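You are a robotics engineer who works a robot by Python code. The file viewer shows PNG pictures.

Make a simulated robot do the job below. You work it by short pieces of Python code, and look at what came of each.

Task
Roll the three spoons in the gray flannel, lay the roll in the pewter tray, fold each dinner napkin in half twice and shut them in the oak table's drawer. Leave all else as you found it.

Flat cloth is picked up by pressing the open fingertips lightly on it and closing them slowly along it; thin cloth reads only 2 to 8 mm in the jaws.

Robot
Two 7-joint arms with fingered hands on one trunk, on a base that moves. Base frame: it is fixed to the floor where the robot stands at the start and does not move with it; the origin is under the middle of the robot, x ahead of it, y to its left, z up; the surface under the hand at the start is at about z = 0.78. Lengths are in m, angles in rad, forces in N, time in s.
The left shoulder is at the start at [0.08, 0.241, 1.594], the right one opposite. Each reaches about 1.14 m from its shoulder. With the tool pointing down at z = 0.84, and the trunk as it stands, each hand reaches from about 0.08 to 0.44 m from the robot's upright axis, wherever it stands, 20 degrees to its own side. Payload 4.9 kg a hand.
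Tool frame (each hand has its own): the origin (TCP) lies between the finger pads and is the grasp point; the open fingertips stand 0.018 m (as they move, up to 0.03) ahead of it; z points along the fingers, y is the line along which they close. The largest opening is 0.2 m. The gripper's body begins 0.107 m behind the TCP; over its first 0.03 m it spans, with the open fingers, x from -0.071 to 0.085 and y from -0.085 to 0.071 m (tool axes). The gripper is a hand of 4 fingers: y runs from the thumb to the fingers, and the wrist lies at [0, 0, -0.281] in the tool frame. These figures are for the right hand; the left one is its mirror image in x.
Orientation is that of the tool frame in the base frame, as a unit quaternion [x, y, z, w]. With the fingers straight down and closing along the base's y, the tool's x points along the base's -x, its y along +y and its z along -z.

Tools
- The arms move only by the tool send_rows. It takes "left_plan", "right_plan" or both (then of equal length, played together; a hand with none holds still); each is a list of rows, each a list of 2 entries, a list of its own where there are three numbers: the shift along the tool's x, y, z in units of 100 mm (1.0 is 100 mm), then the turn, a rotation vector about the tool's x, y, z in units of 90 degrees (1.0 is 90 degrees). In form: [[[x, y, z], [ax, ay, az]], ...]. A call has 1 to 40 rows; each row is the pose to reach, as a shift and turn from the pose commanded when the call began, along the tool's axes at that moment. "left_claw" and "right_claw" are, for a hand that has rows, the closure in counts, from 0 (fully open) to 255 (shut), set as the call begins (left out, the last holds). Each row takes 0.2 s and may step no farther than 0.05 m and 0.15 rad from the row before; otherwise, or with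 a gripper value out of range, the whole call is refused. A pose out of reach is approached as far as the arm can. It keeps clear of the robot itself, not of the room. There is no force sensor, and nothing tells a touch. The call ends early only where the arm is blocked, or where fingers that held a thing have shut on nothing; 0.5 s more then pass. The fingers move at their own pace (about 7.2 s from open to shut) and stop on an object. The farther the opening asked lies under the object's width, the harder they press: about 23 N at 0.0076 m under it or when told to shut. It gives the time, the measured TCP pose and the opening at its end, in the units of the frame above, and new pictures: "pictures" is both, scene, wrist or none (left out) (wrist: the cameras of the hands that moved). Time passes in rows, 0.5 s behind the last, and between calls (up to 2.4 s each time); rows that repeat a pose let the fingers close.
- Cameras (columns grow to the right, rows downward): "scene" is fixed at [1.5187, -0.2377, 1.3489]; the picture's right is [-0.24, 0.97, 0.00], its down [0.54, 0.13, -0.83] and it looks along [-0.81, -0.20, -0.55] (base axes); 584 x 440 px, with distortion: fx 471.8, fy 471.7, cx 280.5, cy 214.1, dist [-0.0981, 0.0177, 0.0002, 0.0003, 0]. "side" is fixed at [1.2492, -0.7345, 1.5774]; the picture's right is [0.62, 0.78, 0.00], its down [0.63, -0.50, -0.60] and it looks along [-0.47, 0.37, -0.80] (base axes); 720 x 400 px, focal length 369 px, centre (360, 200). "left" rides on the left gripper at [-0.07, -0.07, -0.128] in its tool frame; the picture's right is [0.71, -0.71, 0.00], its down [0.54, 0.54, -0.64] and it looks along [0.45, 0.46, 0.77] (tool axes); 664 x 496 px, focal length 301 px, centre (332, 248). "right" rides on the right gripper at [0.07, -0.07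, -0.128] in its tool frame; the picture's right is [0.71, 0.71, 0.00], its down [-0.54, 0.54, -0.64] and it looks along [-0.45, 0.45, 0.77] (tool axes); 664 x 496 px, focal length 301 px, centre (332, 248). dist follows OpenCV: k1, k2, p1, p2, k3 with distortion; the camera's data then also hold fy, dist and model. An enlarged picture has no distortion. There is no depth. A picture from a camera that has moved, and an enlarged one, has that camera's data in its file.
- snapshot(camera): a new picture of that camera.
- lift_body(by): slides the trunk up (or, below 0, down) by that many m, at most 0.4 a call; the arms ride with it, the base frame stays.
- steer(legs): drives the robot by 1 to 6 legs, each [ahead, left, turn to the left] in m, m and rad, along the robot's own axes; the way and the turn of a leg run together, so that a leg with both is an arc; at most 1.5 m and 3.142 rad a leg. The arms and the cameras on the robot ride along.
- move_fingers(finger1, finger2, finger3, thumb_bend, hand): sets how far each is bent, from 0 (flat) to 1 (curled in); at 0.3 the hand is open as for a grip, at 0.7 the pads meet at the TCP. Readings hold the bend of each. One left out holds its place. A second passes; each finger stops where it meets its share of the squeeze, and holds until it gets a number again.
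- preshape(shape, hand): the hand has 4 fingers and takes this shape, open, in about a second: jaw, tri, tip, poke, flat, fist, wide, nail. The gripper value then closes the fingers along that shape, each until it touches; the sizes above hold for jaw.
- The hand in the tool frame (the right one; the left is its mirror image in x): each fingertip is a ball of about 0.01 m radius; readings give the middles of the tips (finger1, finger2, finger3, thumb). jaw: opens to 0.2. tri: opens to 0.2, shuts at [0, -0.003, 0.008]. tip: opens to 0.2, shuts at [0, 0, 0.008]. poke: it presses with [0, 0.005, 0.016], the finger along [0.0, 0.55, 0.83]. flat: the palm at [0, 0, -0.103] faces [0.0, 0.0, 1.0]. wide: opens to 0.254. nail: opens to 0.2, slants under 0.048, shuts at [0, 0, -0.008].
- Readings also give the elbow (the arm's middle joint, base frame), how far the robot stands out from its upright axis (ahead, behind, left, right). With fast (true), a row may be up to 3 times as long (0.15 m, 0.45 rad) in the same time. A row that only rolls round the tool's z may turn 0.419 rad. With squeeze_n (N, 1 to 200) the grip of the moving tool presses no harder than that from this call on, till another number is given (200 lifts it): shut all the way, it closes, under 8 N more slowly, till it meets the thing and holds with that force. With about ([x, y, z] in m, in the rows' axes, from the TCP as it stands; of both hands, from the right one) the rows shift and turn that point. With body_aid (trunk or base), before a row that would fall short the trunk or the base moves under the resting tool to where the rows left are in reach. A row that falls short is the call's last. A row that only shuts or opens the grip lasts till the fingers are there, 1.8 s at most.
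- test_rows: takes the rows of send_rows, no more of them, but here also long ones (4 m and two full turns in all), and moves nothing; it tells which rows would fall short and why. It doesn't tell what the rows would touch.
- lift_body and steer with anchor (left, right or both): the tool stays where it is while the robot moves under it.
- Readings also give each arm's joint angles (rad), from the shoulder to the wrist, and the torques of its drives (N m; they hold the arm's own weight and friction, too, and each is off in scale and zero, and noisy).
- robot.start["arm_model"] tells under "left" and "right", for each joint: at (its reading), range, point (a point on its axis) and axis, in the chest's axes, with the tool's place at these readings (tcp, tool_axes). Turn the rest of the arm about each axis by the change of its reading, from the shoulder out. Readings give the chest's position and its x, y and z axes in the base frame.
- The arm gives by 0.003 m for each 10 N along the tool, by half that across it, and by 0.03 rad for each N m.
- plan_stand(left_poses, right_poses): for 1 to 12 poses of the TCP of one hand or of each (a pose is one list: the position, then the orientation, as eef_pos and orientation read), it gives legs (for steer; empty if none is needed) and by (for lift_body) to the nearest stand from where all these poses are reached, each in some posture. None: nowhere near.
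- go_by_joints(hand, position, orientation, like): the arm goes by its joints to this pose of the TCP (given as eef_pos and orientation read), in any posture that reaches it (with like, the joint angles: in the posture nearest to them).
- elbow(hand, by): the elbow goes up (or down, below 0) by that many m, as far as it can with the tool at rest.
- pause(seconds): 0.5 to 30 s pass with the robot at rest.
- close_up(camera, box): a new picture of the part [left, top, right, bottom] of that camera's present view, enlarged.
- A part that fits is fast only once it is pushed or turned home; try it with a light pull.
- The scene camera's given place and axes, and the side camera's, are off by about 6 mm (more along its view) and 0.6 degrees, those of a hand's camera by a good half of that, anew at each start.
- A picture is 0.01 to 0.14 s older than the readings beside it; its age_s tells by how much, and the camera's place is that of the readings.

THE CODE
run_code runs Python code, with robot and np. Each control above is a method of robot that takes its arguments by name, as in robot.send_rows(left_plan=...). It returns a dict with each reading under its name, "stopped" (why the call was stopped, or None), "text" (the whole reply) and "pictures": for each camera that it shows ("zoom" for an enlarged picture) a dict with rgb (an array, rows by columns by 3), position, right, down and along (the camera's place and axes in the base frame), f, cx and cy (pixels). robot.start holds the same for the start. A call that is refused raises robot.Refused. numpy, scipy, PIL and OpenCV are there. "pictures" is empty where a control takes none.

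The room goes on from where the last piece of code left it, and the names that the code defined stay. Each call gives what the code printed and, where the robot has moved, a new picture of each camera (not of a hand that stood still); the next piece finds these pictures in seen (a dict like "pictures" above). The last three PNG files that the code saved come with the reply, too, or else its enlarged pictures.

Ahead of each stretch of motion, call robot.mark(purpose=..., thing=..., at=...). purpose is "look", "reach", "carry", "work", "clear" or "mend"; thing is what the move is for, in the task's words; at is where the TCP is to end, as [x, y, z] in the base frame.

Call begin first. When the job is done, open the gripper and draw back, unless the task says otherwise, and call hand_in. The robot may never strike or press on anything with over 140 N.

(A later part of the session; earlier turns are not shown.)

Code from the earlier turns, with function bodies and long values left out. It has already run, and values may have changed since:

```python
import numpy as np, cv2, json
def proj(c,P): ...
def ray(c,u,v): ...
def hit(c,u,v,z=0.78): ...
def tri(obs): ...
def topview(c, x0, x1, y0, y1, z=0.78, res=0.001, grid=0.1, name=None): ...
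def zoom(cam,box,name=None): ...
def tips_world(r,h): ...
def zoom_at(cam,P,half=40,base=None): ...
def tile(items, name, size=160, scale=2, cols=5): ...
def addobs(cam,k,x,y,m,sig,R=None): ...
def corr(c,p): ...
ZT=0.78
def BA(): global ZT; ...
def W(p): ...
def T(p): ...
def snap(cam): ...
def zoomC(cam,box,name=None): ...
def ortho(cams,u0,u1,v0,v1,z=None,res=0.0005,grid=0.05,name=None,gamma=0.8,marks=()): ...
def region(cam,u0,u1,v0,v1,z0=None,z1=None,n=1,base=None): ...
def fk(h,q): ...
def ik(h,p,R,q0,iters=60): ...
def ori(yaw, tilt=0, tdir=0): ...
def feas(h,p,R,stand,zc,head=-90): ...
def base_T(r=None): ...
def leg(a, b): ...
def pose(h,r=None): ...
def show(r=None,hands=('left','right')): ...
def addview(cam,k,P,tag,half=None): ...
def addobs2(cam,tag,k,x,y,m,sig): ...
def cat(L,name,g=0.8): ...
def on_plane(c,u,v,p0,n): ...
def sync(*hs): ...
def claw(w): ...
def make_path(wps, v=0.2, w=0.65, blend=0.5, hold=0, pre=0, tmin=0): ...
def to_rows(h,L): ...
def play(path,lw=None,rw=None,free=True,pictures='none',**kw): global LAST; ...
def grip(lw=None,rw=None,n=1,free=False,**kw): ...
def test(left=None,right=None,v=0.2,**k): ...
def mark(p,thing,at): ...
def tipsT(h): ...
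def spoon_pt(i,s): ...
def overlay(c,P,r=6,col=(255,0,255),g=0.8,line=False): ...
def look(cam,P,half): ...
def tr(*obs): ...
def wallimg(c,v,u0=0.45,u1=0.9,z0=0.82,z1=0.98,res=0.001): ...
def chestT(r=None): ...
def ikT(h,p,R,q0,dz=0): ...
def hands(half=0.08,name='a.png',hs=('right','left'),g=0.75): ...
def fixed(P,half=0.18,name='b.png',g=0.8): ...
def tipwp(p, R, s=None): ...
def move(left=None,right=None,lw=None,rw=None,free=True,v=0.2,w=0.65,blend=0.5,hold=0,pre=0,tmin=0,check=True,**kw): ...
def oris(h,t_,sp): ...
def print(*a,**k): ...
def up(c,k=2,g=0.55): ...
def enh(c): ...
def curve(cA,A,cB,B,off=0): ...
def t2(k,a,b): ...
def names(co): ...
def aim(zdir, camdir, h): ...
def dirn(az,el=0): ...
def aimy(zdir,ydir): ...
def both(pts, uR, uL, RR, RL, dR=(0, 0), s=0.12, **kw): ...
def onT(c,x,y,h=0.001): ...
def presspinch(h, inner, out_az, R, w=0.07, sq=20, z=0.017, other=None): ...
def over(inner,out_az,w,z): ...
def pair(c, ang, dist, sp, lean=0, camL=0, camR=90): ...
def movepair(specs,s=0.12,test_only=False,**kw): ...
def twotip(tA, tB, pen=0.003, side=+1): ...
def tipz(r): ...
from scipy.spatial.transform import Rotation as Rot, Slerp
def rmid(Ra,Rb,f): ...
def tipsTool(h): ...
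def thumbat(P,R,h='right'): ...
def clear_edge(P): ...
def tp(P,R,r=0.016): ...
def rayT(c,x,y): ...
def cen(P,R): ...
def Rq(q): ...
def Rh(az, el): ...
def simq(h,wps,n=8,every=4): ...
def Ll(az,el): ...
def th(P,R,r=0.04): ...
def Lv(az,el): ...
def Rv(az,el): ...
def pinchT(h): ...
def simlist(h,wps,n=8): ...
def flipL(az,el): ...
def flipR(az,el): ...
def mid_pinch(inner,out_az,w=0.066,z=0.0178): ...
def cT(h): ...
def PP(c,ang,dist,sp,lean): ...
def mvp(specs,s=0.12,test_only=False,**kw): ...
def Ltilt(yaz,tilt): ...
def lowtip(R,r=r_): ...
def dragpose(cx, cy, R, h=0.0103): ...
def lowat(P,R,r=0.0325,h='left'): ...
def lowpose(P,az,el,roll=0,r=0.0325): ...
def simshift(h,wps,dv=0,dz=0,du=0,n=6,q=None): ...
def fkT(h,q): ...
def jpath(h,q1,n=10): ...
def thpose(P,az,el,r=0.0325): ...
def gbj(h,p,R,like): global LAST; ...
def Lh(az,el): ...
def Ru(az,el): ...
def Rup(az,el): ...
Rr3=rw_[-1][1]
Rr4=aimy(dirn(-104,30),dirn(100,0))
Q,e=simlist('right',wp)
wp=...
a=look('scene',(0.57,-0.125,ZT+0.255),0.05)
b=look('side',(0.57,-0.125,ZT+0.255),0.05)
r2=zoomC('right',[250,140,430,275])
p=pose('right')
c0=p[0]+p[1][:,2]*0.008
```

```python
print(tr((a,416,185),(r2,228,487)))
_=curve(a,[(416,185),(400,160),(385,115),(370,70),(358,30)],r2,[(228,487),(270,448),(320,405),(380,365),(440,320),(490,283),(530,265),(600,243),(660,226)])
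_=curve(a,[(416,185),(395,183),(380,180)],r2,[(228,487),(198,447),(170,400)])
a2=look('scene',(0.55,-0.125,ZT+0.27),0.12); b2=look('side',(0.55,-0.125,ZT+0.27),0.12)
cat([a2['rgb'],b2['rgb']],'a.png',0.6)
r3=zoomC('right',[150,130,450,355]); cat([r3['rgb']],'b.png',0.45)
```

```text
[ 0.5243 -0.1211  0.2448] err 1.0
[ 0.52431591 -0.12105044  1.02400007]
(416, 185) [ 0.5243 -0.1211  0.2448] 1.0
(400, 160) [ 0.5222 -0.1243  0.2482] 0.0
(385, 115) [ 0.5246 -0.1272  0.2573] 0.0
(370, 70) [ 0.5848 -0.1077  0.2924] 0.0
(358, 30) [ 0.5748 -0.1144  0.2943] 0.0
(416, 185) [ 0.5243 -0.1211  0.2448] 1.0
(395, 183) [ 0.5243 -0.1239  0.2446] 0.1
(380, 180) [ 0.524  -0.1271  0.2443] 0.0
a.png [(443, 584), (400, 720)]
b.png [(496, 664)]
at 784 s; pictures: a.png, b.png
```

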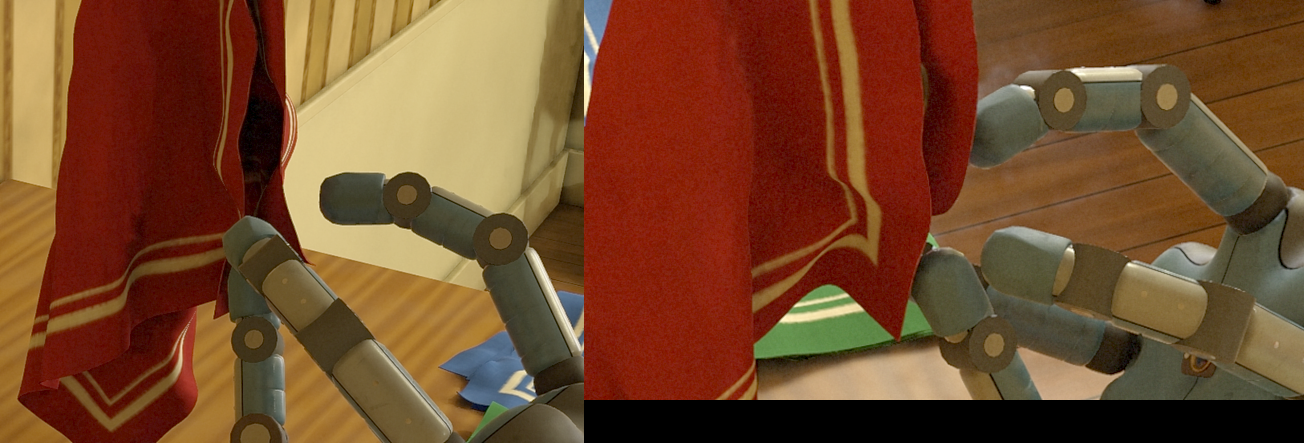

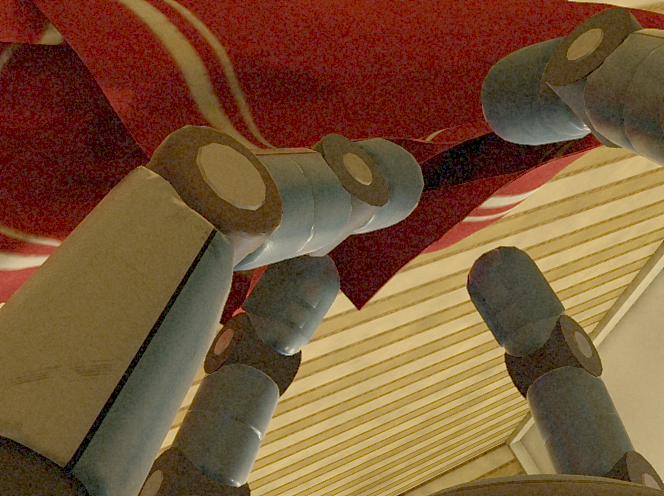

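```python
for az,el,roll in [(-108,30,0),(-110,34,5),(-105,34,5),(-112,30,8)]:
    R5=aimy(dirn(az,el),[0,0,1])@Rot.from_euler('z',roll,degrees=True).as_matrix()
    wp=[(th([0.580,-0.128,0.232],Rr4,0.008),Rr4),(th([0.596,-0.122,0.234],R5,0.008),R5),(th([0.596,-0.122,0.25],R5,0.008),R5),(th([0.567,-0.1325,0.25],R5,0.008),R5)]
    Q,e=simlist('right',wp); print(az,el,roll,np.round(R5[:,0],2),np.round(R5[:,1],2),np.round(Q[[15,23,31]],2),round(e,4))
    tt=np.array(tipsTool('right')); print(np.round(wp[-1][0]+tt@R5.T-[0,0,ZT],3))
```

```text
-108 30 0 [ 0.95 -0.31  0.  ] [0.15 0.48 0.87] [[-1.03  0.56 -0.01  0.59 -2.13 -1.6   2.04]
 [-1.03  0.53 -0.01  0.69 -2.13 -1.57  1.99]
 [-0.99  0.46 -0.01  0.81 -2.14 -1.51  1.96]] 0.0005
[[ 0.606 -0.141  0.257]
 [ 0.574 -0.109  0.292]
 [ 0.53  -0.117  0.257]
 [ 0.567 -0.131  0.251]]
-110 34 5 [ 0.95 -0.29  0.07] [0.11 0.55 0.83] [[-1.02  0.75 -0.02  0.19 -2.15 -1.77  2.29]
 [-1.01  0.63 -0.03  0.45 -2.16 -1.69  2.16]
 [-0.97  0.53 -0.04  0.64 -2.18 -1.62  2.12]] 0.0021
[[ 0.606 -0.14   0.259]
 [ 0.572 -0.105  0.29 ]
 [ 0.53  -0.117  0.254]
 [ 0.567 -0.131  0.251]]
-105 34 5 [ 0.97 -0.21  0.07] [0.06 0.56 0.83] [[-1.    0.56 -0.05  0.54 -2.19 -1.62  2.2 ]
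 [-0.99  0.52 -0.05  0.65 -2.19 -1.58  2.14]
 [-0.95  0.45 -0.05  0.78 -2.21 -1.52  2.13]] 0.0005
[[ 0.606 -0.136  0.259]
 [ 0.57  -0.105  0.29 ]
 [ 0.529 -0.12   0.254]
 [ 0.567 -0.131  0.251]]
-112 30 8 [ 0.94 -0.31  0.12] [0.06 0.51 0.86] [[-1.04  0.67  0.    0.4  -2.1  -1.7   2.22]
 [-1.04  0.61 -0.    0.55 -2.1  -1.66  2.14]
 [-1.    0.52 -0.    0.71 -2.12 -1.59  2.1 ]] 0.0005
[[ 0.605 -0.14   0.262]
 [ 0.57  -0.107  0.291]
 [ 0.53  -0.116  0.252]
 [ 0.567 -0.131  0.251]]
at 784 s; pictures: none, as the robot has not moved
```

```python
R5=aimy(dirn(-108,31),[0,0,1])@Rot.from_euler('z',2,degrees=True).as_matrix()
wp=[(th([0.594,-0.122,0.228],Rr4,0.008),Rr4),(th([0.600,-0.119,0.234],R5,0.008),R5),(th([0.601,-0.120,0.249],R5,0.008),R5)]
mark('mend','red dinner napkin',wp[-1][0])
move(right=wp,v=0.05,blend=0.3,hold=4)
show(); print(tipsT('right')-[0,0,ZT])
a=look('scene',(0.57,-0.125,ZT+0.255),0.07); b=look('side',(0.57,-0.125,ZT+0.255),0.07); r2=zoomC('right',[220,150,440,315])
cat([a['rgb'],b['rgb']],'a.png',0.65); cat([r2['rgb']],'b.png',0.55)
```

```text
rows 17 err mm/deg {'right': ([0.1, 0.0, -0.4], np.float64(0.4))} w {'right': 0.0257}
t 787.3 stopped None base [ 0.366  0.522 -1.567] chest z 1.4388
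left [ 0.5322 -0.1756  1.3203] y [-0.28 -0.69  0.67] z [-0.25 -0.62 -0.74] w 0.045 fingers q [ 0.72  1.   -0.86  2.24  0.88 -1.86  0.53] elb [0.84 0.13 1.22]
right [ 0.6042 -0.1095  1.0305] y [0.12 0.5  0.86] z [-0.27 -0.82  0.51] w 0.0257 fingers q [-1.02  0.55 -0.06  0.65 -2.11 -1.61  2.03] elb [0.36 0.31 1.08]
[[ 0.64026623 -0.12755239  0.25662148]
 [ 0.60692102 -0.09569168  0.28986426]
 [ 0.56390669 -0.10448477  0.25429659]
 [ 0.60136397 -0.11869036  0.24913491]]
a.png [(443, 584), (400, 720)]
b.png [(496, 664)]
at 787 s; pictures: scene, right, side, a.png, b.png
```

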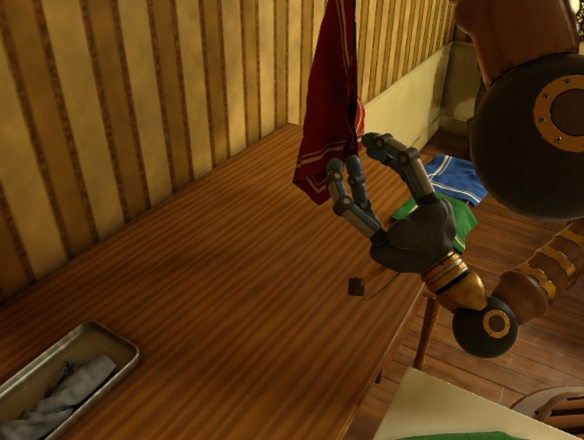

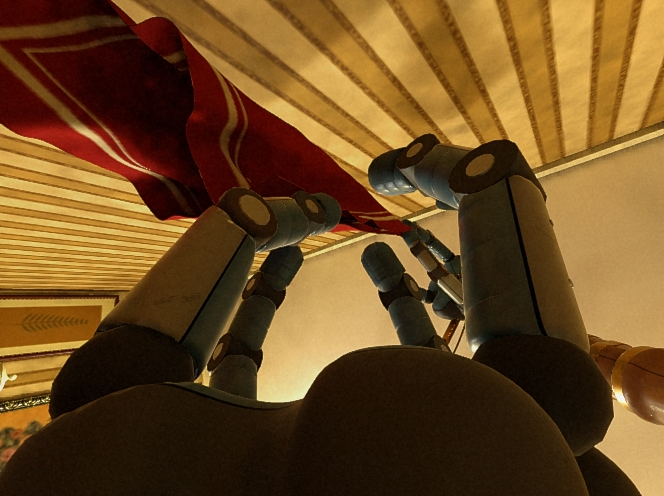

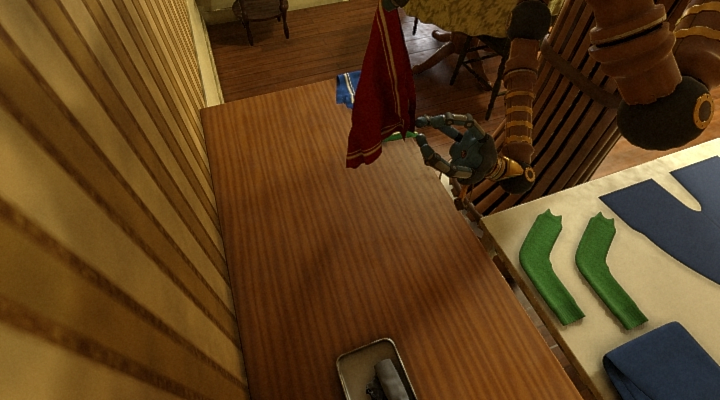

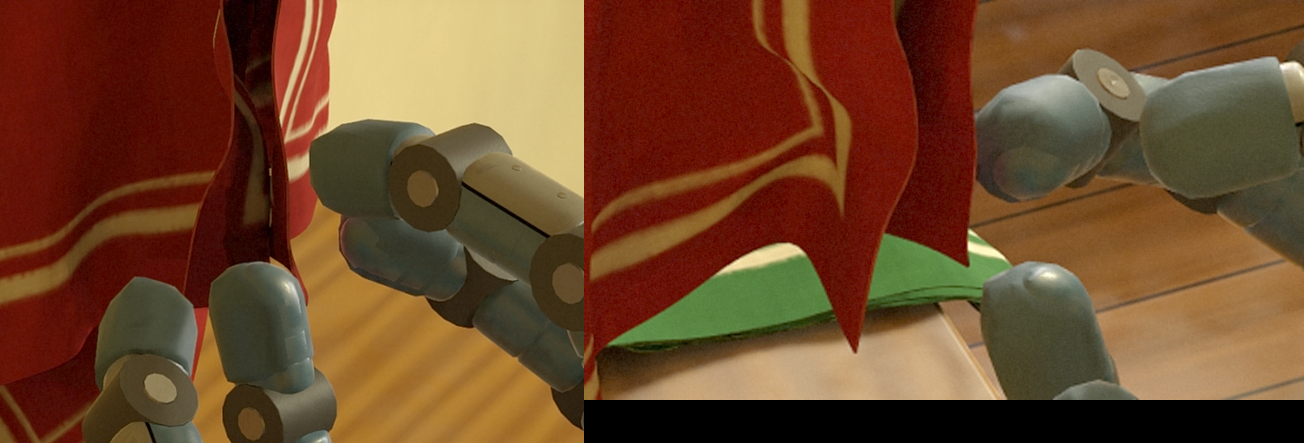

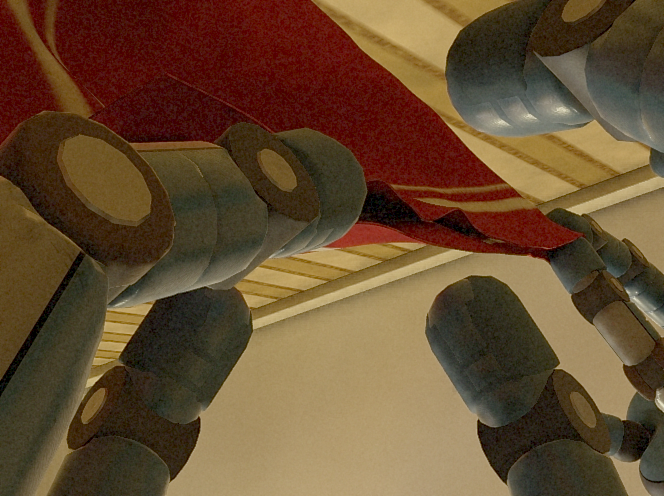

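```python
print(tr((a,308,304),(b,969-584,267)))
wp=[(th([0.580,-0.1285,0.249],R5,0.008),R5,0.04),(th([0.565,-0.132,0.249],R5,0.008),R5,0.03)]
mark('reach','red dinner napkin',wp[-1][0])
move(right=wp,v=0.05,blend=0.3)
show(); print(tipsT('right')-[0,0,ZT])
a=look('scene',(0.57,-0.125,ZT+0.255),0.05); b=look('side',(0.57,-0.125,ZT+0.255),0.05); r2=zoomC('right',[250,150,430,285])
cat([a['rgb'],b['rgb']],'a.png',0.6); cat([r2['rgb']],'b.png',0.5)
p=pose('right'); c0=p[0]+p[1][:,2]*0.008; print(c0-[0,0,ZT])
for c in (a,b,r2): print(proj(c,W(c0)),proj(c,W(tipsT('right')[3])))
```

```text
[ 0.5719 -0.1172  0.2356] err 0.1
[ 0.5719069  -0.11718337  1.01483505]
rows 7 err mm/deg {'right': ([-0.1, 0.3, 0.1], np.float64(0.4))} w {'right': 0.0257}
t 789.1 stopped None base [ 0.366  0.522 -1.567] chest z 1.4387
left [ 0.5323 -0.1755  1.3202] y [-0.28 -0.69  0.67] z [-0.25 -0.62 -0.74] w 0.045 fingers q [ 0.72  1.   -0.86  2.24  0.88 -1.86  0.53] elb [0.84 0.13 1.22]
right [ 0.568  -0.1212  1.031 ] y [0.13 0.5  0.86] z [-0.26 -0.82  0.52] w 0.0257 fingers q [-0.99  0.44 -0.01  0.82 -2.16 -1.52  2.  ] elb [0.32 0.32 1.05]
[[ 0.60421015 -0.13895955  0.2569495 ]
 [ 0.57081201 -0.10725836  0.29029149]
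 [ 0.52763887 -0.1165648   0.25504833]
 [ 0.56518301 -0.13046509  0.24969024]]
a.png [(443, 584), (400, 720)]
b.png [(496, 664)]
[ 0.56593111 -0.12774633  0.25593032]
[285.82538689 204.42754154] [270.16251486 232.02610572]
[332.66072038 176.80061832] [307.89289942 211.44493765]
[304.00086173 266.0353894 ] [271.99493571 243.58351205]
at 789 s; pictures: scene, right, side, a.png, b.png
```

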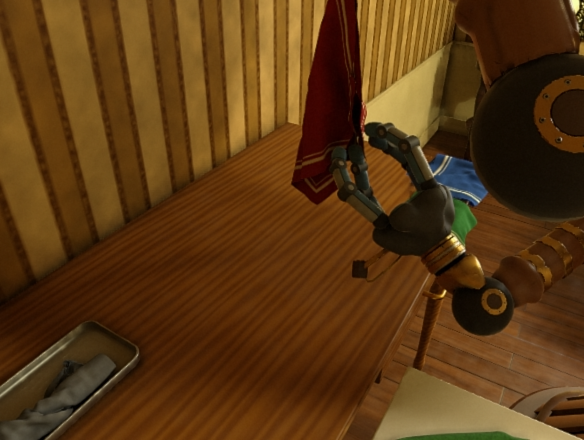

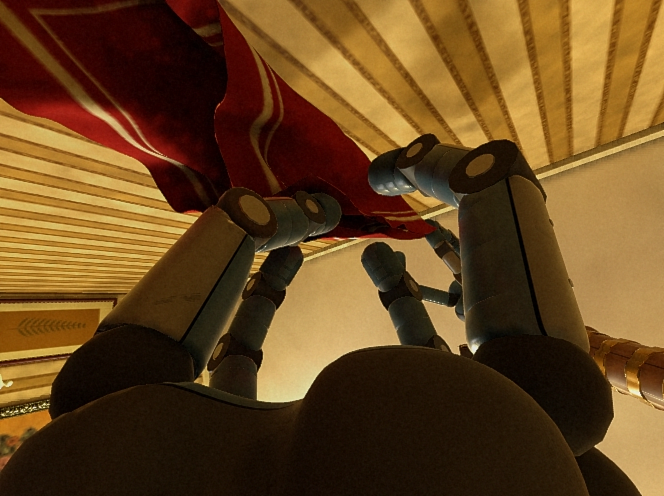

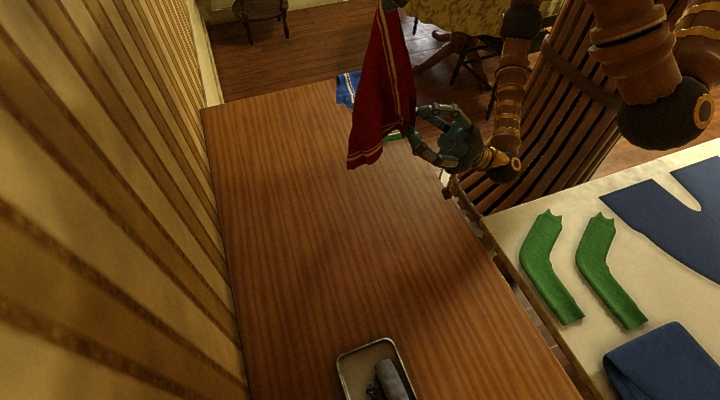

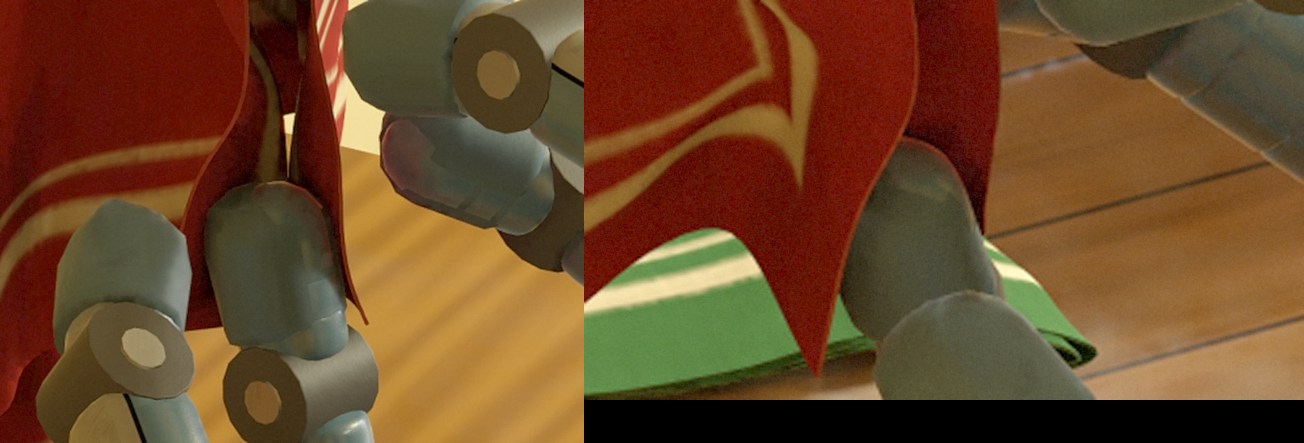

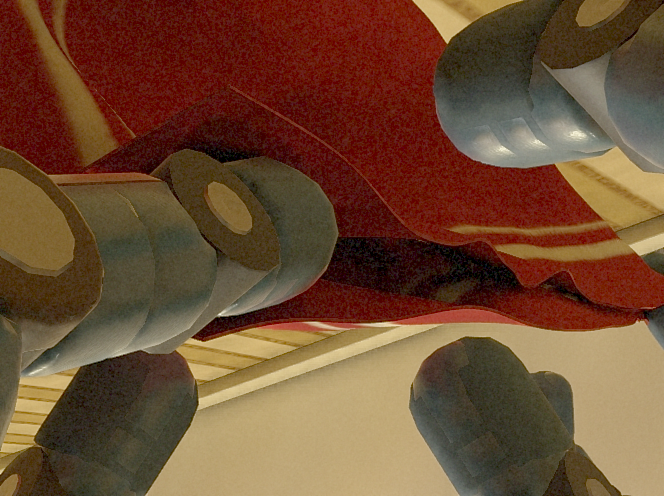

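```python
print(tr((a,367,323),(r2,202,339)))
_=curve(b,[(402,230),(406,180),(412,120),(415,60),(413,5)],a,[(367,323),(350,295),(343,240),(340,160),(332,100),(320,55),(313,5)])
_=curve(r2,[(202,339),(250,327),(300,321),(360,316),(420,312)],b,[(400,262),(402,230),(406,180),(412,120),(415,60),(413,5)])
```

```text
[ 0.5614 -0.1133  0.235 ] err 0.9
[ 0.56139114 -0.1133463   1.01421048]
(402, 230) [ 0.5641 -0.1141  0.24  ] 0.0
(406, 180) [ 0.5668 -0.1164  0.2526] 0.1
(412, 120) [ 0.5678 -0.1176  0.2649] 0.1
(415, 60) [ 0.5695 -0.1197  0.2777] 0.1
(413, 5) [ 0.5715 -0.1226  0.2896] 0.1
(202, 339) [ 0.5635 -0.1133  0.233 ] 0.1
(250, 327) [ 0.5663 -0.1153  0.2403] 0.0
(300, 321) [ 0.5683 -0.117   0.2495] 0.0
(360, 316) [ 0.5705 -0.119   0.2623] 0.0
(420, 312) [ 0.5728 -0.1212  0.2765] 0.0
at 789 s; pictures: none, as the robot has not moved
```

```python
R6=aimy(dirn(-108,33),[0,0,1])@Rot.from_euler('z',20,degrees=True).as_matrix(); print(np.round(R6,2))
wp=[(th([0.552,-0.141,0.249],R6,0.007),R6,0.03)]
mark('reach','red dinner napkin',wp[-1][0])
move(right=wp,v=0.03,w=0.4)
show(); print(tipsT('right')-[0,0,ZT])
a=look('scene',(0.56,-0.125,ZT+0.255),0.05); b=look('side',(0.56,-0.125,ZT+0.255),0.05); r2=zoomC('right',[250,150,430,285])
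cat([a['rgb'],b['rgb']],'a.png',0.6); cat([r2['rgb']],'b.png',0.5)
p=pose('right'); c0=p[0]+p[1][:,2]*0.008; print(c0-[0,0,ZT])
for c in (a,b,r2): print(proj(c,W(c0)),proj(c,W(tipsT('right')[3])))
```

```text
[[ 0.95 -0.17 -0.26]
 [-0.11  0.59 -0.8 ]
 [ 0.29  0.79  0.54]]
rows 7 err mm/deg {'right': ([-0.3, -0.2, -0.7], np.float64(0.3))} w {'right': 0.0257}
t 790.8 stopped None base [ 0.366  0.522 -1.567] chest z 1.4388
left [ 0.5322 -0.1755  1.3203] y [-0.28 -0.69  0.67] z [-0.25 -0.62 -0.74] w 0.045 fingers q [ 0.72  1.   -0.86  2.24  0.88 -1.86  0.53] elb [0.84 0.13 1.22]
right [ 0.5526 -0.1307  1.0287] y [-0.16  0.59  0.79] z [-0.26 -0.8   0.55] w 0.0257 fingers q [-0.93  0.45 -0.06  0.78 -2.18 -1.54  2.36] elb [0.31 0.31 1.05]
[[ 0.58846978 -0.14143919  0.26529821]
 [ 0.54365376 -0.11276702  0.28533619]
 [ 0.51247567 -0.1326148   0.24259742]
 [ 0.55172807 -0.14041476  0.24806546]]
a.png [(443, 584), (400, 720)]
b.png [(496, 664)]
[ 0.55049407 -0.13701698  0.25388115]
[246.64093556 193.67703147] [223.39369808 221.9200006 ]
[255.80807571 178.90741624] [233.56919039 221.34831668]
[303.02803086 266.01590531] [271.01281884 243.60061113]
at 791 s; pictures: scene, right, side, a.png, b.png
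```

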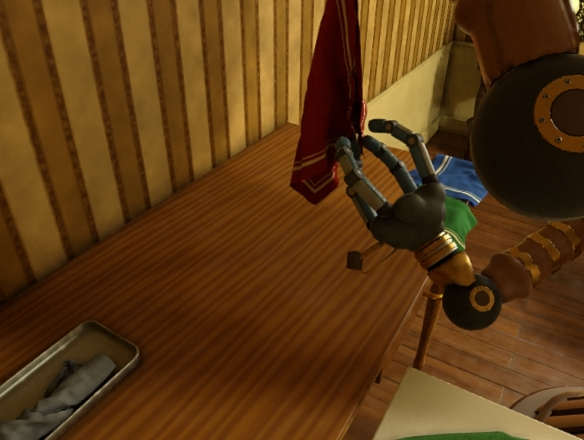

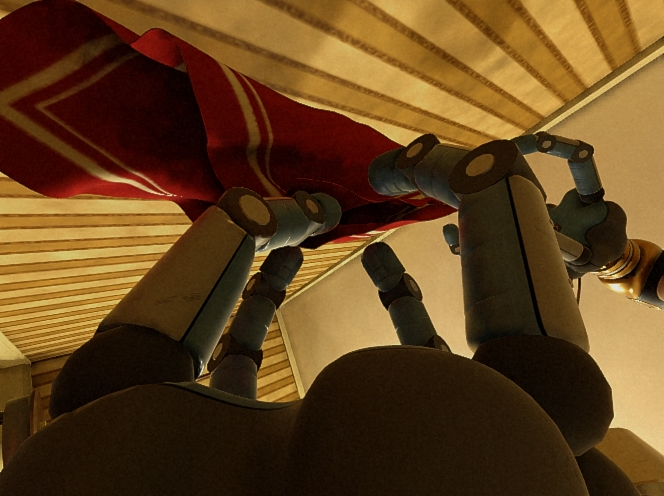

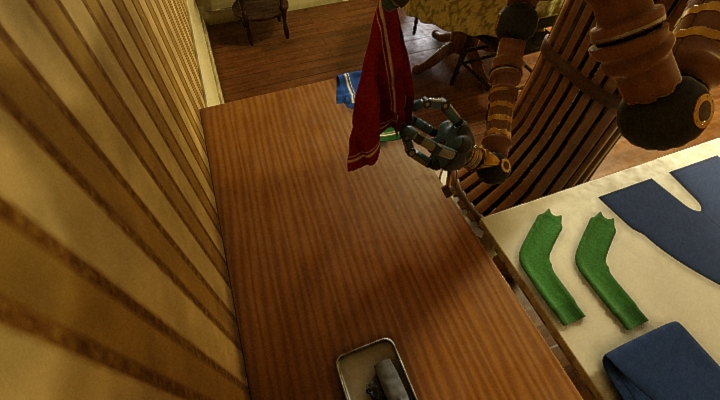

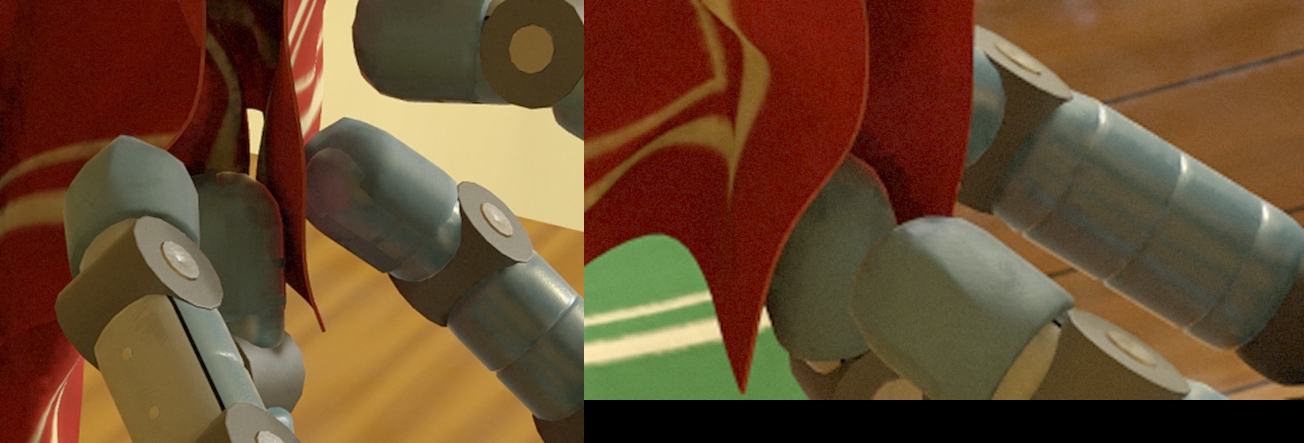

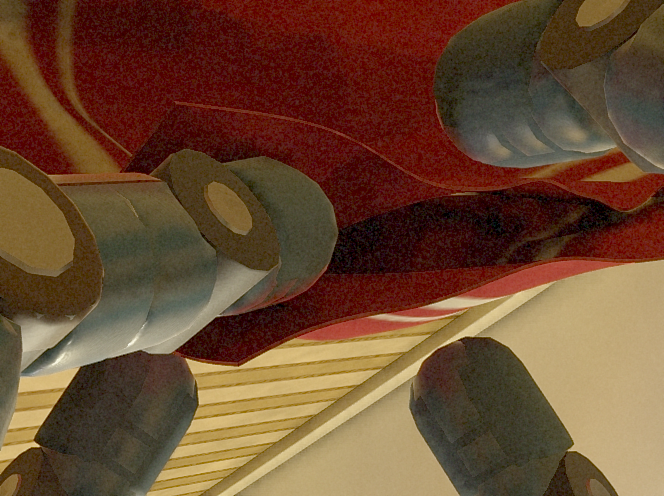

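```python
print(tr((a,324,330),(r2,239,364)))
_=curve(r2,[(239,364),(280,343),(340,322),(400,309),(460,293)],b,[(366,260),(372,216),(380,160),(386,100),(389,50),(389,5)])
_=curve(r2,[(239,364),(210,361),(178,353)],a,[(324,330),(314,306),(300,292),(286,283)])
```

```text
[ 0.5532 -0.1198  0.2329] err 0.9
[ 0.55319361 -0.1198317   1.01205324]
(239, 364) [ 0.5528 -0.1198  0.2341] 1.3
(280, 343) [ 0.5567 -0.1214  0.2386] 0.5
(340, 322) [ 0.5598 -0.1229  0.2477] 0.0
(400, 309) [ 0.5609 -0.1237  0.2593] 0.0
(460, 293) [ 0.5625 -0.1249  0.2718] 0.0
(239, 364) [ 0.5507 -0.1217  0.2351] 0.0
(210, 361) [ 0.5462 -0.1246  0.2339] 0.0
(178, 353) [ 0.5412 -0.1283  0.2326] 0.0
at 791 s; pictures: none, as the robot has not moved
```

```python
mark('work','red dinner napkin',th([0.552,-0.140,0.241],R6,0.007))
LAST=robot.move_fingers(finger2=0.725,finger1=0.58,finger3=0.58,hand='right'); sync()
move(right=[(th([0.552,-0.139,0.241],R6,0.007),R6)],v=0.02,hold=4)
show(); print(tipsT('right')-[0,0,ZT])
a=look('scene',(0.56,-0.125,ZT+0.25),0.05); b=look('side',(0.56,-0.125,ZT+0.25),0.05); r2=zoomC('right',[250,150,430,285])
cat([a['rgb'],b['rgb']],'a.png',0.6); cat([r2['rgb']],'b.png',0.5)
```

```text
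rows 9 err mm/deg {'right': ([0.3, -0.1, 0.5], np.float64(0.2))} w {'right': 0.0273}
t 794.3 stopped None base [ 0.366  0.522 -1.567] chest z 1.4388
left [ 0.5324 -0.1756  1.32  ] y [-0.28 -0.69  0.67] z [-0.25 -0.62 -0.74] w 0.045 fingers q [ 0.72  1.   -0.86  2.24  0.88 -1.86  0.53] elb [0.84 0.13 1.22]
right [ 0.5532 -0.1286  1.0219] y [-0.17  0.59  0.79] z [-0.26 -0.8   0.55] w 0.0273 fingers q [-0.93  0.45 -0.06  0.76 -2.18 -1.55  2.37] elb [0.31 0.31 1.05]
[[ 0.59090768 -0.13948392  0.25870492]
 [ 0.54784447 -0.12758476  0.25872154]
 [ 0.5112668  -0.13015407  0.23470462]
 [ 0.5528209  -0.13500215  0.24137717]]
a.png [(443, 584), (400, 720)]
b.png [(496, 664)]
at 795 s; pictures: scene, right, side, a.png, b.png
```

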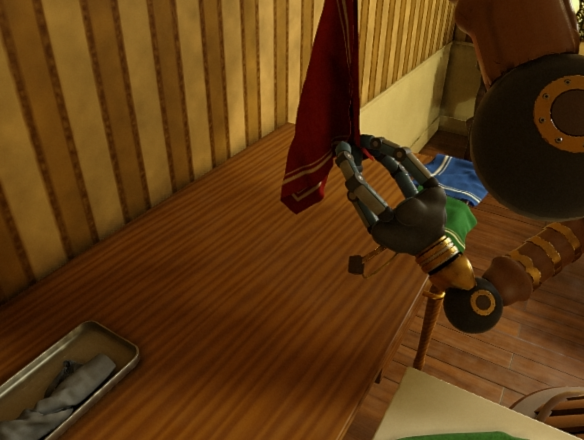

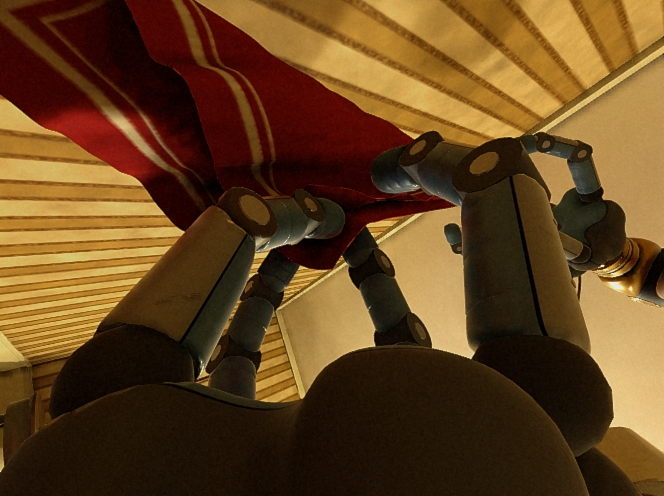

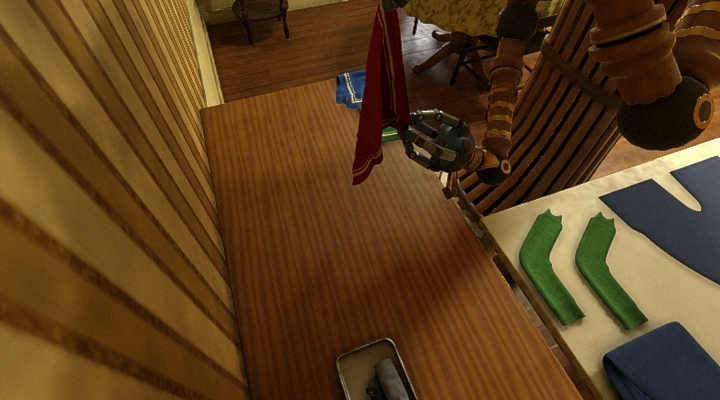

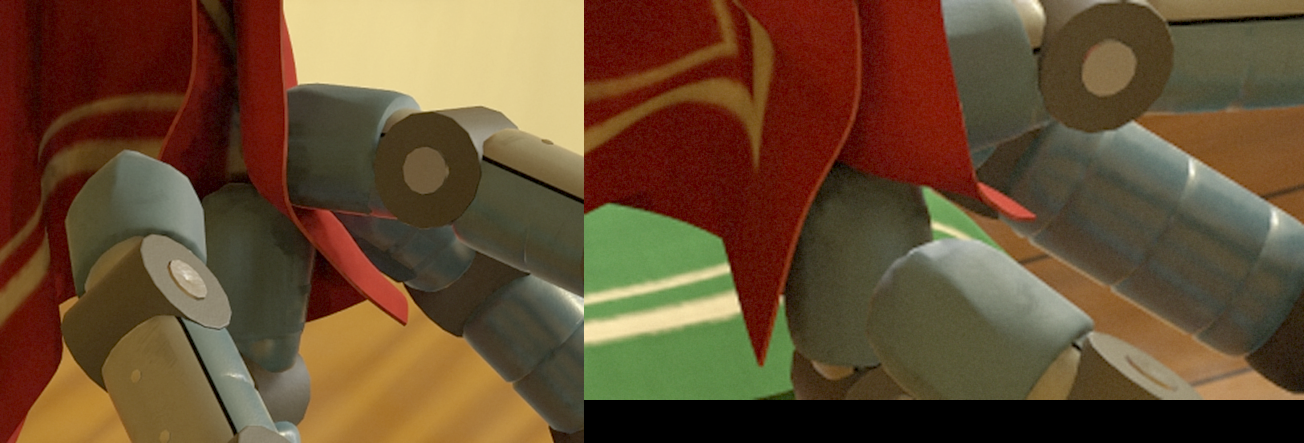

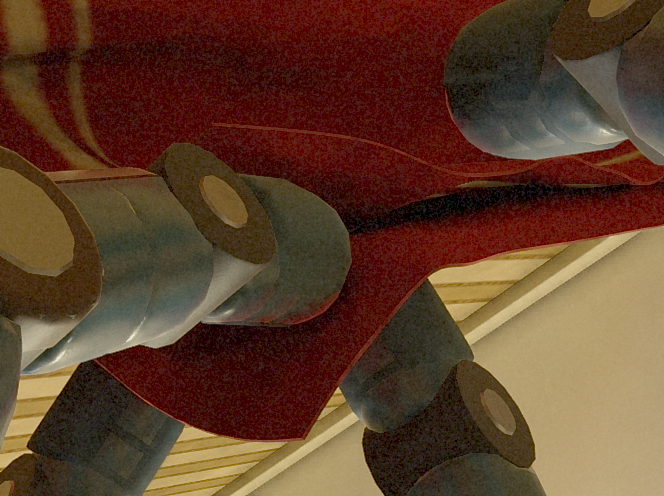

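```python
print(tr((a,406,324),(b,1036-584,219),(r2,304,438)))
pl,pr=pinchT('left'),pinchT('right'); print(pl-[0,0,ZT],pr-[0,0,ZT],np.linalg.norm(pl-pr))
Rl0=pose('left')[1]; Rr0=pose('right')[1]
RRr=Rv(-20,-45); RLr=aimy(dirn(-145,-50),[0.25,-1,0]); print(np.round(RLr,2))
Rr_seq=[aimy(dirn(-100,8),[0,0,1])@Rot.from_euler('z',15,degrees=True).as_matrix(),
        aimy(dirn(-88,-22),[-0.2,-0.3,1]),aimy(dirn(-65,-45),[-0.3,-1,0.4]),RRr]
def spread(c,phi,d,tilt):
    e=np.array([np.sin(np.radians(phi)),tilt,np.cos(np.radians(phi))]); e/=np.linalg.norm(e); c=np.array(c,float); return c+e*d/2,c-e*d/2
SPr=[spread((0.54,-0.14,0.40),12,0.275,-0.12),spread((0.545,-0.115,0.395),38,0.265,-0.06),spread((0.548,-0.08,0.385),66,0.265,0),spread((0.55,-0.04,0.37),90,0.28,0)]
lw_=[(cen(s[0],rmid(Rl0,RLr,f)),rmid(Rl0,RLr,f)) for s,f in zip(SPr,(0.15,0.45,0.75,1))]
rw_=[(cen(s[1],R),R) for s,R in zip(SPr,Rr_seq)]
for h,wps in (('left',lw_),('right',rw_)):
    Q,e=simlist(h,wps); print(h,e); print(np.round(Q[3::4],2))
test(left=lw_,right=rw_)
```

```text
[ 0.5528 -0.1056  0.2332] err 1.5
[ 0.55280588 -0.10559309  1.01238783]
[ 0.52950247 -0.18261325 -0.24049092] [ 0.55033269 -0.13129345 -0.52914209] 0.2939168584759582
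[[ 0.76  0.37 -0.53]
 [ 0.19 -0.91 -0.37]
 [-0.62  0.18 -0.77]]
left 0.00041818489108161935
[[ 0.74  0.98 -0.83  2.24  0.93 -1.88  0.55]
 [ 0.77  0.96 -0.79  2.25  0.98 -1.9   0.58]
 [ 0.83  0.89 -0.75  2.25  1.04 -1.93  0.63]
 [ 0.88  0.83 -0.71  2.25  1.1  -1.95  0.67]
 [ 0.94  0.74 -0.69  2.26  1.14 -1.97  0.7 ]
 [ 1.04  0.66 -0.71  2.26  1.19 -1.97  0.73]
 [ 1.12  0.58 -0.75  2.26  1.2  -1.97  0.74]
 [ 1.23  0.49 -0.8   2.25  1.21 -1.97  0.74]]
right 0.00043481402653516664
[[-0.97  0.25 -0.02  1.22 -1.97 -1.28  2.09]
 [-1.    0.14  0.02  1.54 -1.68 -1.15  1.78]
 [-0.99  0.05  0.05  1.86 -1.24 -1.1   1.34]
 [-0.95  0.04  0.1   2.09 -0.8  -1.22  0.92]
 [-0.88  0.09  0.17  2.25 -0.44 -1.45  0.77]
 [-0.8   0.18  0.26  2.33 -0.11 -1.72  0.72]
 [-0.72  0.27  0.39  2.34  0.25 -1.93  0.79]
 [-0.17  0.3  -0.04  2.29  0.72 -1.98  1.07]]
TEST 20 every row is in reach
left fingertips at the last pose, as now bent (base frame): [[0.947, -0.231, 1.187], [0.995, -0.249, 1.152], [1.046, -0.241, 1.112], [0.997, -0.23, 1.152]]
right fingertips at the last pose, as now bent (base frame): [[0.752, -0.165, 1.178], [0.72, -0.158, 1.148], [0.705, -0.128, 1.119], [0.729, -0.141, 1.151]]
at 796 s; pictures: scene, side
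```

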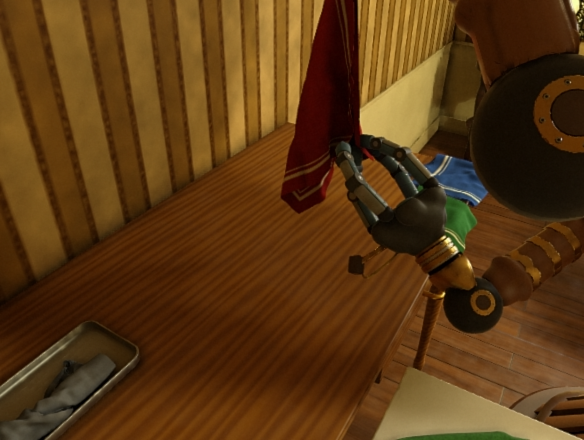

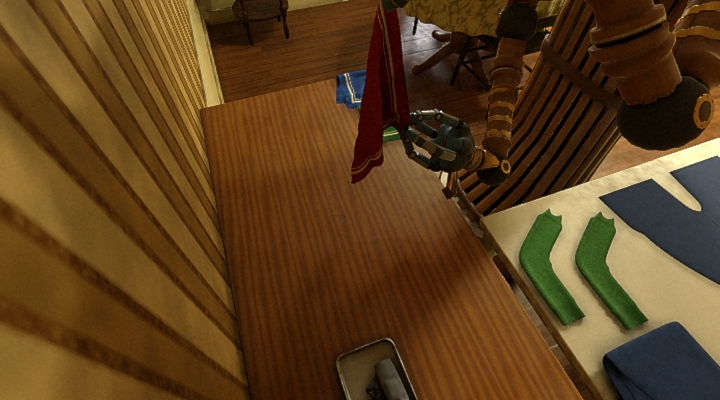

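```python
def chain(h,wps,dz=0):
    Q,e=simlist(h,wps,4); return np.round(Q[3::4],2),round(e,4)
for (al,el_),(ar,er) in [((-135,-45),(-30,-45)),((-130,-40),(-35,-40)),((-140,-40),(-25,-40))]:
    RLr=aimy(dirn(al,el_),[0.3,-1,0]); RRr=aimy(dirn(ar,er),[-0.3,-1,0])
    lw_=[(cen(s[0],rmid(Rl0,RLr,f)),rmid(Rl0,RLr,f)) for s,f in zip(SPr,(0.15,0.45,0.75,1))]
    rw_=[(cen(s[1],R),R) for s,R in zip(SPr,Rr_seq[:3]+[RRr])]
    for v_,h_ in [(0.03,0.345),(0.033,0.275),(-0.04,0.222),(-0.155,0.158),(-0.267,0.126)]:
        lw_.append((cen((0.695,v_,h_),RLr),RLr)); rw_.append((cen((0.412,v_,h_),RRr),RRr))
    print(al,el_,ar,er); 
    for h,wps in (('left',lw_),('right',rw_)): Q,e=chain(h,wps); print(h,e,Q[[3,4,5,8]])
    test(left=lw_,right=rw_)
```

```text
-135 -45 -30 -45
left 0.0248 [[ 1.17  0.34 -0.66  2.33  1.08 -1.97  0.69]
 [ 1.69  0.26 -1.08  2.45  1.15 -1.97  0.63]
 [ 1.78  0.14 -1.17  2.34  1.01 -1.97  0.43]
 [ 1.08  0.58 -1.08  1.47  1.07 -1.18  0.37]]
right 0.0003 [[-0.5   0.26  0.26  2.37  0.52 -1.97  0.96]
 [-0.55  0.09  0.23  2.51  0.51 -1.91  1.02]
 [-0.56 -0.08  0.22  2.45  0.5  -1.7   0.94]
 [-0.4   0.4   0.32  1.45  0.51 -1.37  0.45]]
TEST 31 every row is in reach
left fingertips at the last pose, as now bent (base frame): [[0.883, -0.451, 0.946], [0.931, -0.466, 0.909], [0.978, -0.456, 0.865], [0.93, -0.447, 0.908]]
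right fingertips at the last pose, as now bent (base frame): [[0.684, -0.38, 0.934], [0.651, -0.374, 0.905], [0.635, -0.345, 0.875], [0.66, -0.358, 0.907]]
-130 -40 -35 -40
left 0.0296 [[ 1.2   0.25 -0.65  2.38  1.04 -1.9   0.64]
 [ 1.79  0.11 -1.09  2.49  1.09 -1.98  0.53]
 [ 1.83 -0.02 -1.11  2.35  0.95 -1.98  0.29]
 [ 1.07  0.45 -0.95  1.52  1.   -1.16  0.31]]
right 0.0113 [[-0.71  0.19  0.47  2.42  0.48 -1.85  0.93]
 [-0.76  0.01  0.44  2.52  0.49 -1.76  1.01]
 [-0.78 -0.18  0.4   2.48  0.48 -1.51  0.99]
 [-0.58  0.36  0.55  1.5   0.52 -1.28  0.4 ]]
TEST 31 every row is in reach
left fingertips at the last pose, as now bent (base frame): [[0.886, -0.451, 0.948], [0.932, -0.466, 0.91], [0.975, -0.455, 0.862], [0.93, -0.446, 0.907]]
right fingertips at the last pose, as now bent (base frame): [[0.682, -0.379, 0.936], [0.65, -0.373, 0.906], [0.637, -0.347, 0.873], [0.661, -0.357, 0.907]]
-140 -40 -25 -40
left 0.0223 [[ 1.17  0.31 -0.61  2.28  1.18 -1.94  0.68]
 [ 1.67  0.22 -1.01  2.39  1.24 -1.97  0.61]
 [ 1.77  0.11 -1.1   2.28  1.1  -1.97  0.4 ]
 [ 1.07  0.58 -1.04  1.39  1.21 -1.18  0.28]]
right 0.0003 [[-0.67  0.25  0.52  2.35  0.63 -1.94  0.9 ]
 [-0.74  0.05  0.5   2.49  0.65 -1.84  0.99]
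 [-0.76 -0.12  0.48  2.42  0.66 -1.61  0.92]
 [-0.53  0.44  0.58  1.4   0.56 -1.41  0.31]]
TEST 32 every row is in reach
left fingertips at the last pose, as now bent (base frame): [[0.888, -0.451, 0.95], [0.931, -0.466, 0.908], [0.973, -0.456, 0.86], [0.93, -0.447, 0.908]]
right fingertips at the last pose, as now bent (base frame): [[0.682, -0.378, 0.937], [0.651, -0.374, 0.905], [0.637, -0.347, 0.872], [0.66, -0.357, 0.907]]
at 796 s; pictures: scene, side
```

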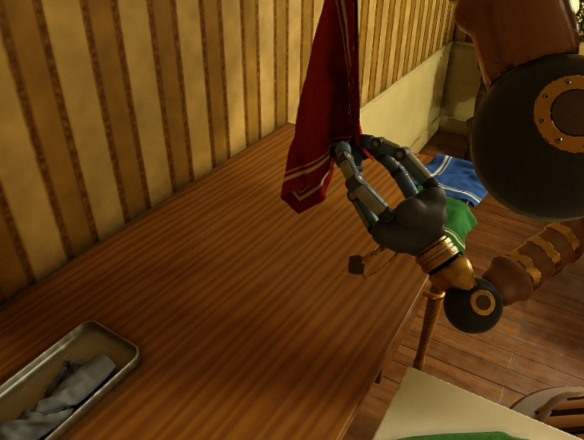

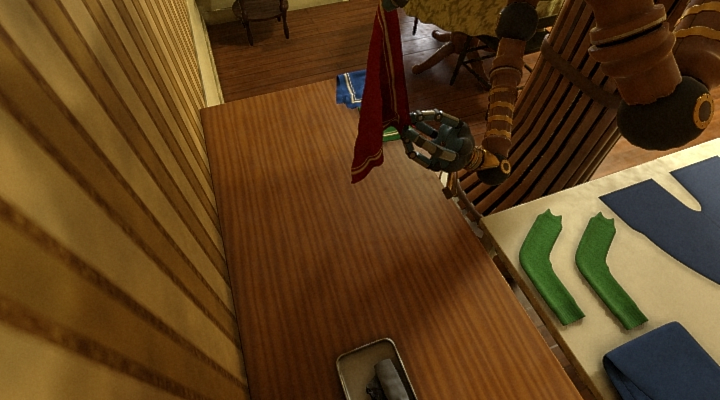

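```python
RLr=aimy(dirn(-132,-44),[0.3,-1,0]); RRr=aimy(dirn(-25,-43),[-0.3,-1,0])
SPr=[spread((0.54,-0.14,0.405),12,0.275,-0.12),spread((0.545,-0.115,0.405),38,0.262,-0.06),spread((0.55,-0.08,0.398),66,0.262,0),spread((0.555,-0.04,0.375),90,0.278,0)]
lw_=[(cen(s[0],rmid(Rl0,RLr,f)),rmid(Rl0,RLr,f)) for s,f in zip(SPr,(0.15,0.45,0.75,1))]
rw_=[(cen(s[1],R),R) for s,R in zip(SPr,Rr_seq[:3]+[RRr])]
mark('work','red dinner napkin',rw_[-1][0])
move(left=lw_,right=rw_,v=0.12,w=0.55,hold=3)
show(); pl,pr=pinchT('left'),pinchT('right'); print(pl,pr,np.linalg.norm(pl-pr))
a=look('scene',(0.555,-0.04,ZT+0.22),0.28); b=look('side',(0.555,-0.04,ZT+0.22),0.3)
cat([a['rgb'],b['rgb']],'a.png',0.7)
```

```text
rows 26 err mm/deg {'left': ([0.5, 0.1, 0.4], np.float64(0.4)), 'right': ([-1.2, 0.3, -0.4], np.float64(0.4))} w {'left': 0.045, 'right': 0.0279}
t 801.7 stopped None base [ 0.366  0.522 -1.567] chest z 1.438
left [ 0.6983 -0.0356  1.1601] y [ 0.5  -0.82  0.28] z [-0.48 -0.53 -0.7 ] w 0.045 fingers q [ 1.5   0.47 -1.05  2.37  1.16 -1.78  0.78] elb [0.83 0.39 1.05]
right [ 0.4095 -0.0372  1.1592] y [-0.36 -0.93  0.07] z [ 0.66 -0.31 -0.68] w 0.0279 fingers q [-0.71  0.3   0.52  2.35  0.56 -2.01  0.91] elb [0.22 0.3  1.02]
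[ 0.6973078  -0.04254353  0.37747365] [ 0.41438829 -0.03957906  0.37489924] 0.282946757293468
a.png [(443, 584), (400, 720)]
at 802 s; pictures: scene, right, left, side, a.png
```

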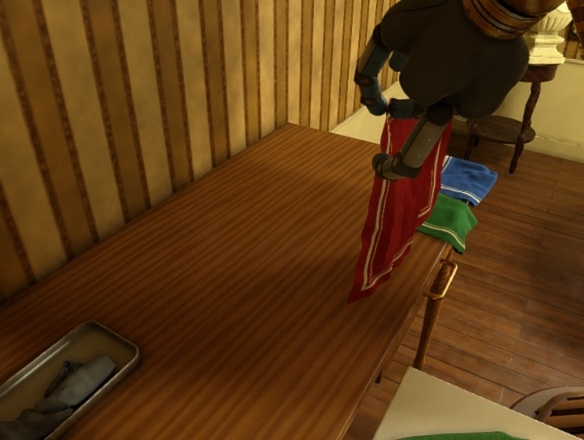

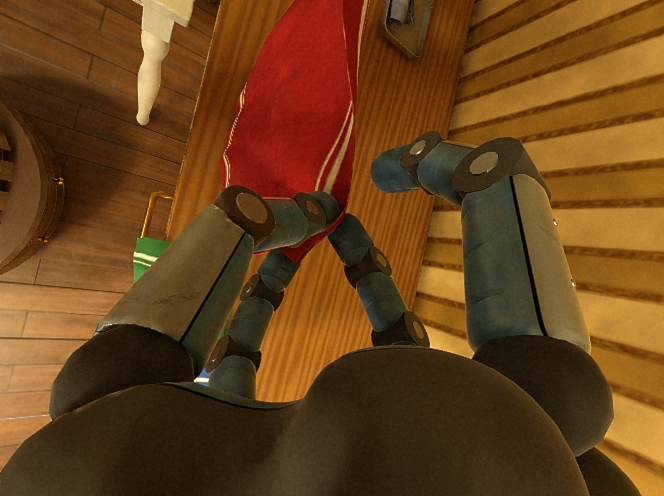

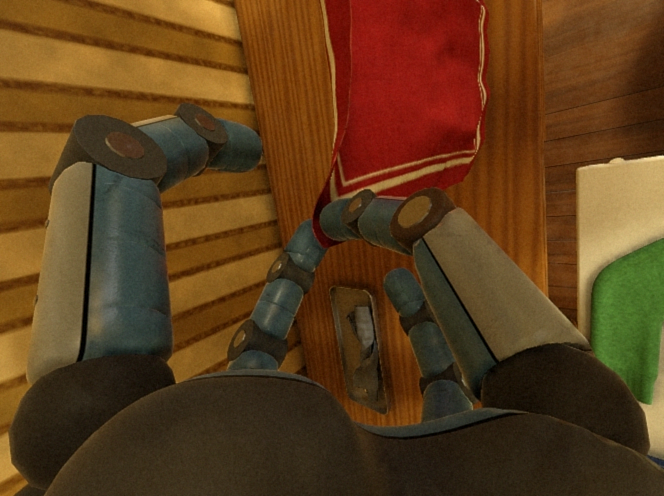

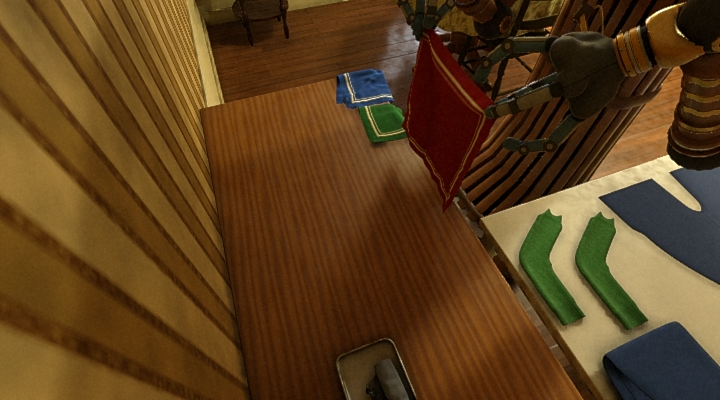

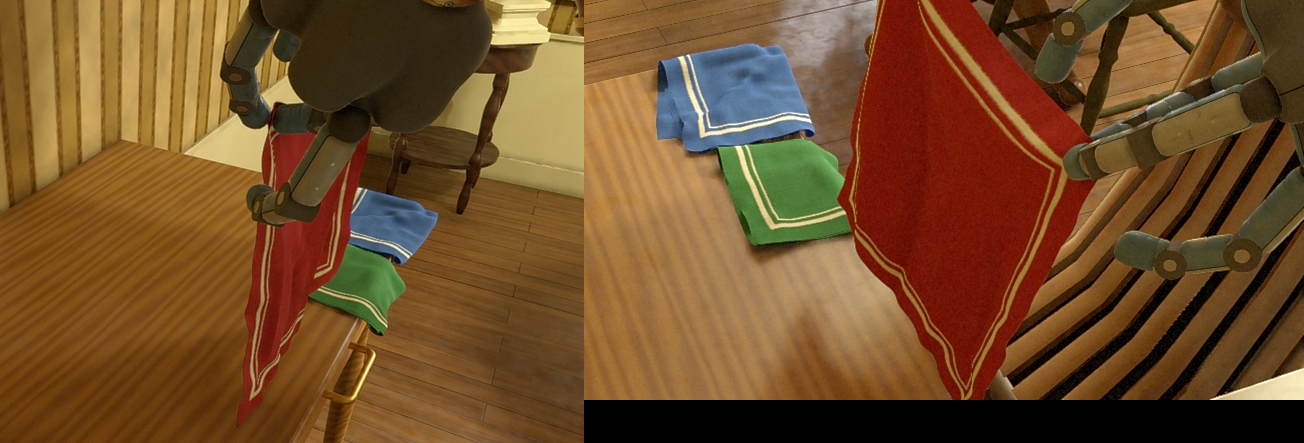

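```python
a=look('scene',(0.55,-0.04,ZT+0.07),0.16); b=look('side',(0.55,-0.04,ZT+0.07),0.22)
cat([a['rgb'],b['rgb']],'a.png',0.7)
l=zoomC('left',[300,0,560,200]); r=zoomC('right',[170,0,430,200]); cat([l['rgb'],r['rgb']],'b.png',0.7)
```

```text
a.png [(443, 584), (400, 720)]
b.png [(496, 664), (496, 664)]
at 804 s; pictures: a.png, b.png
```

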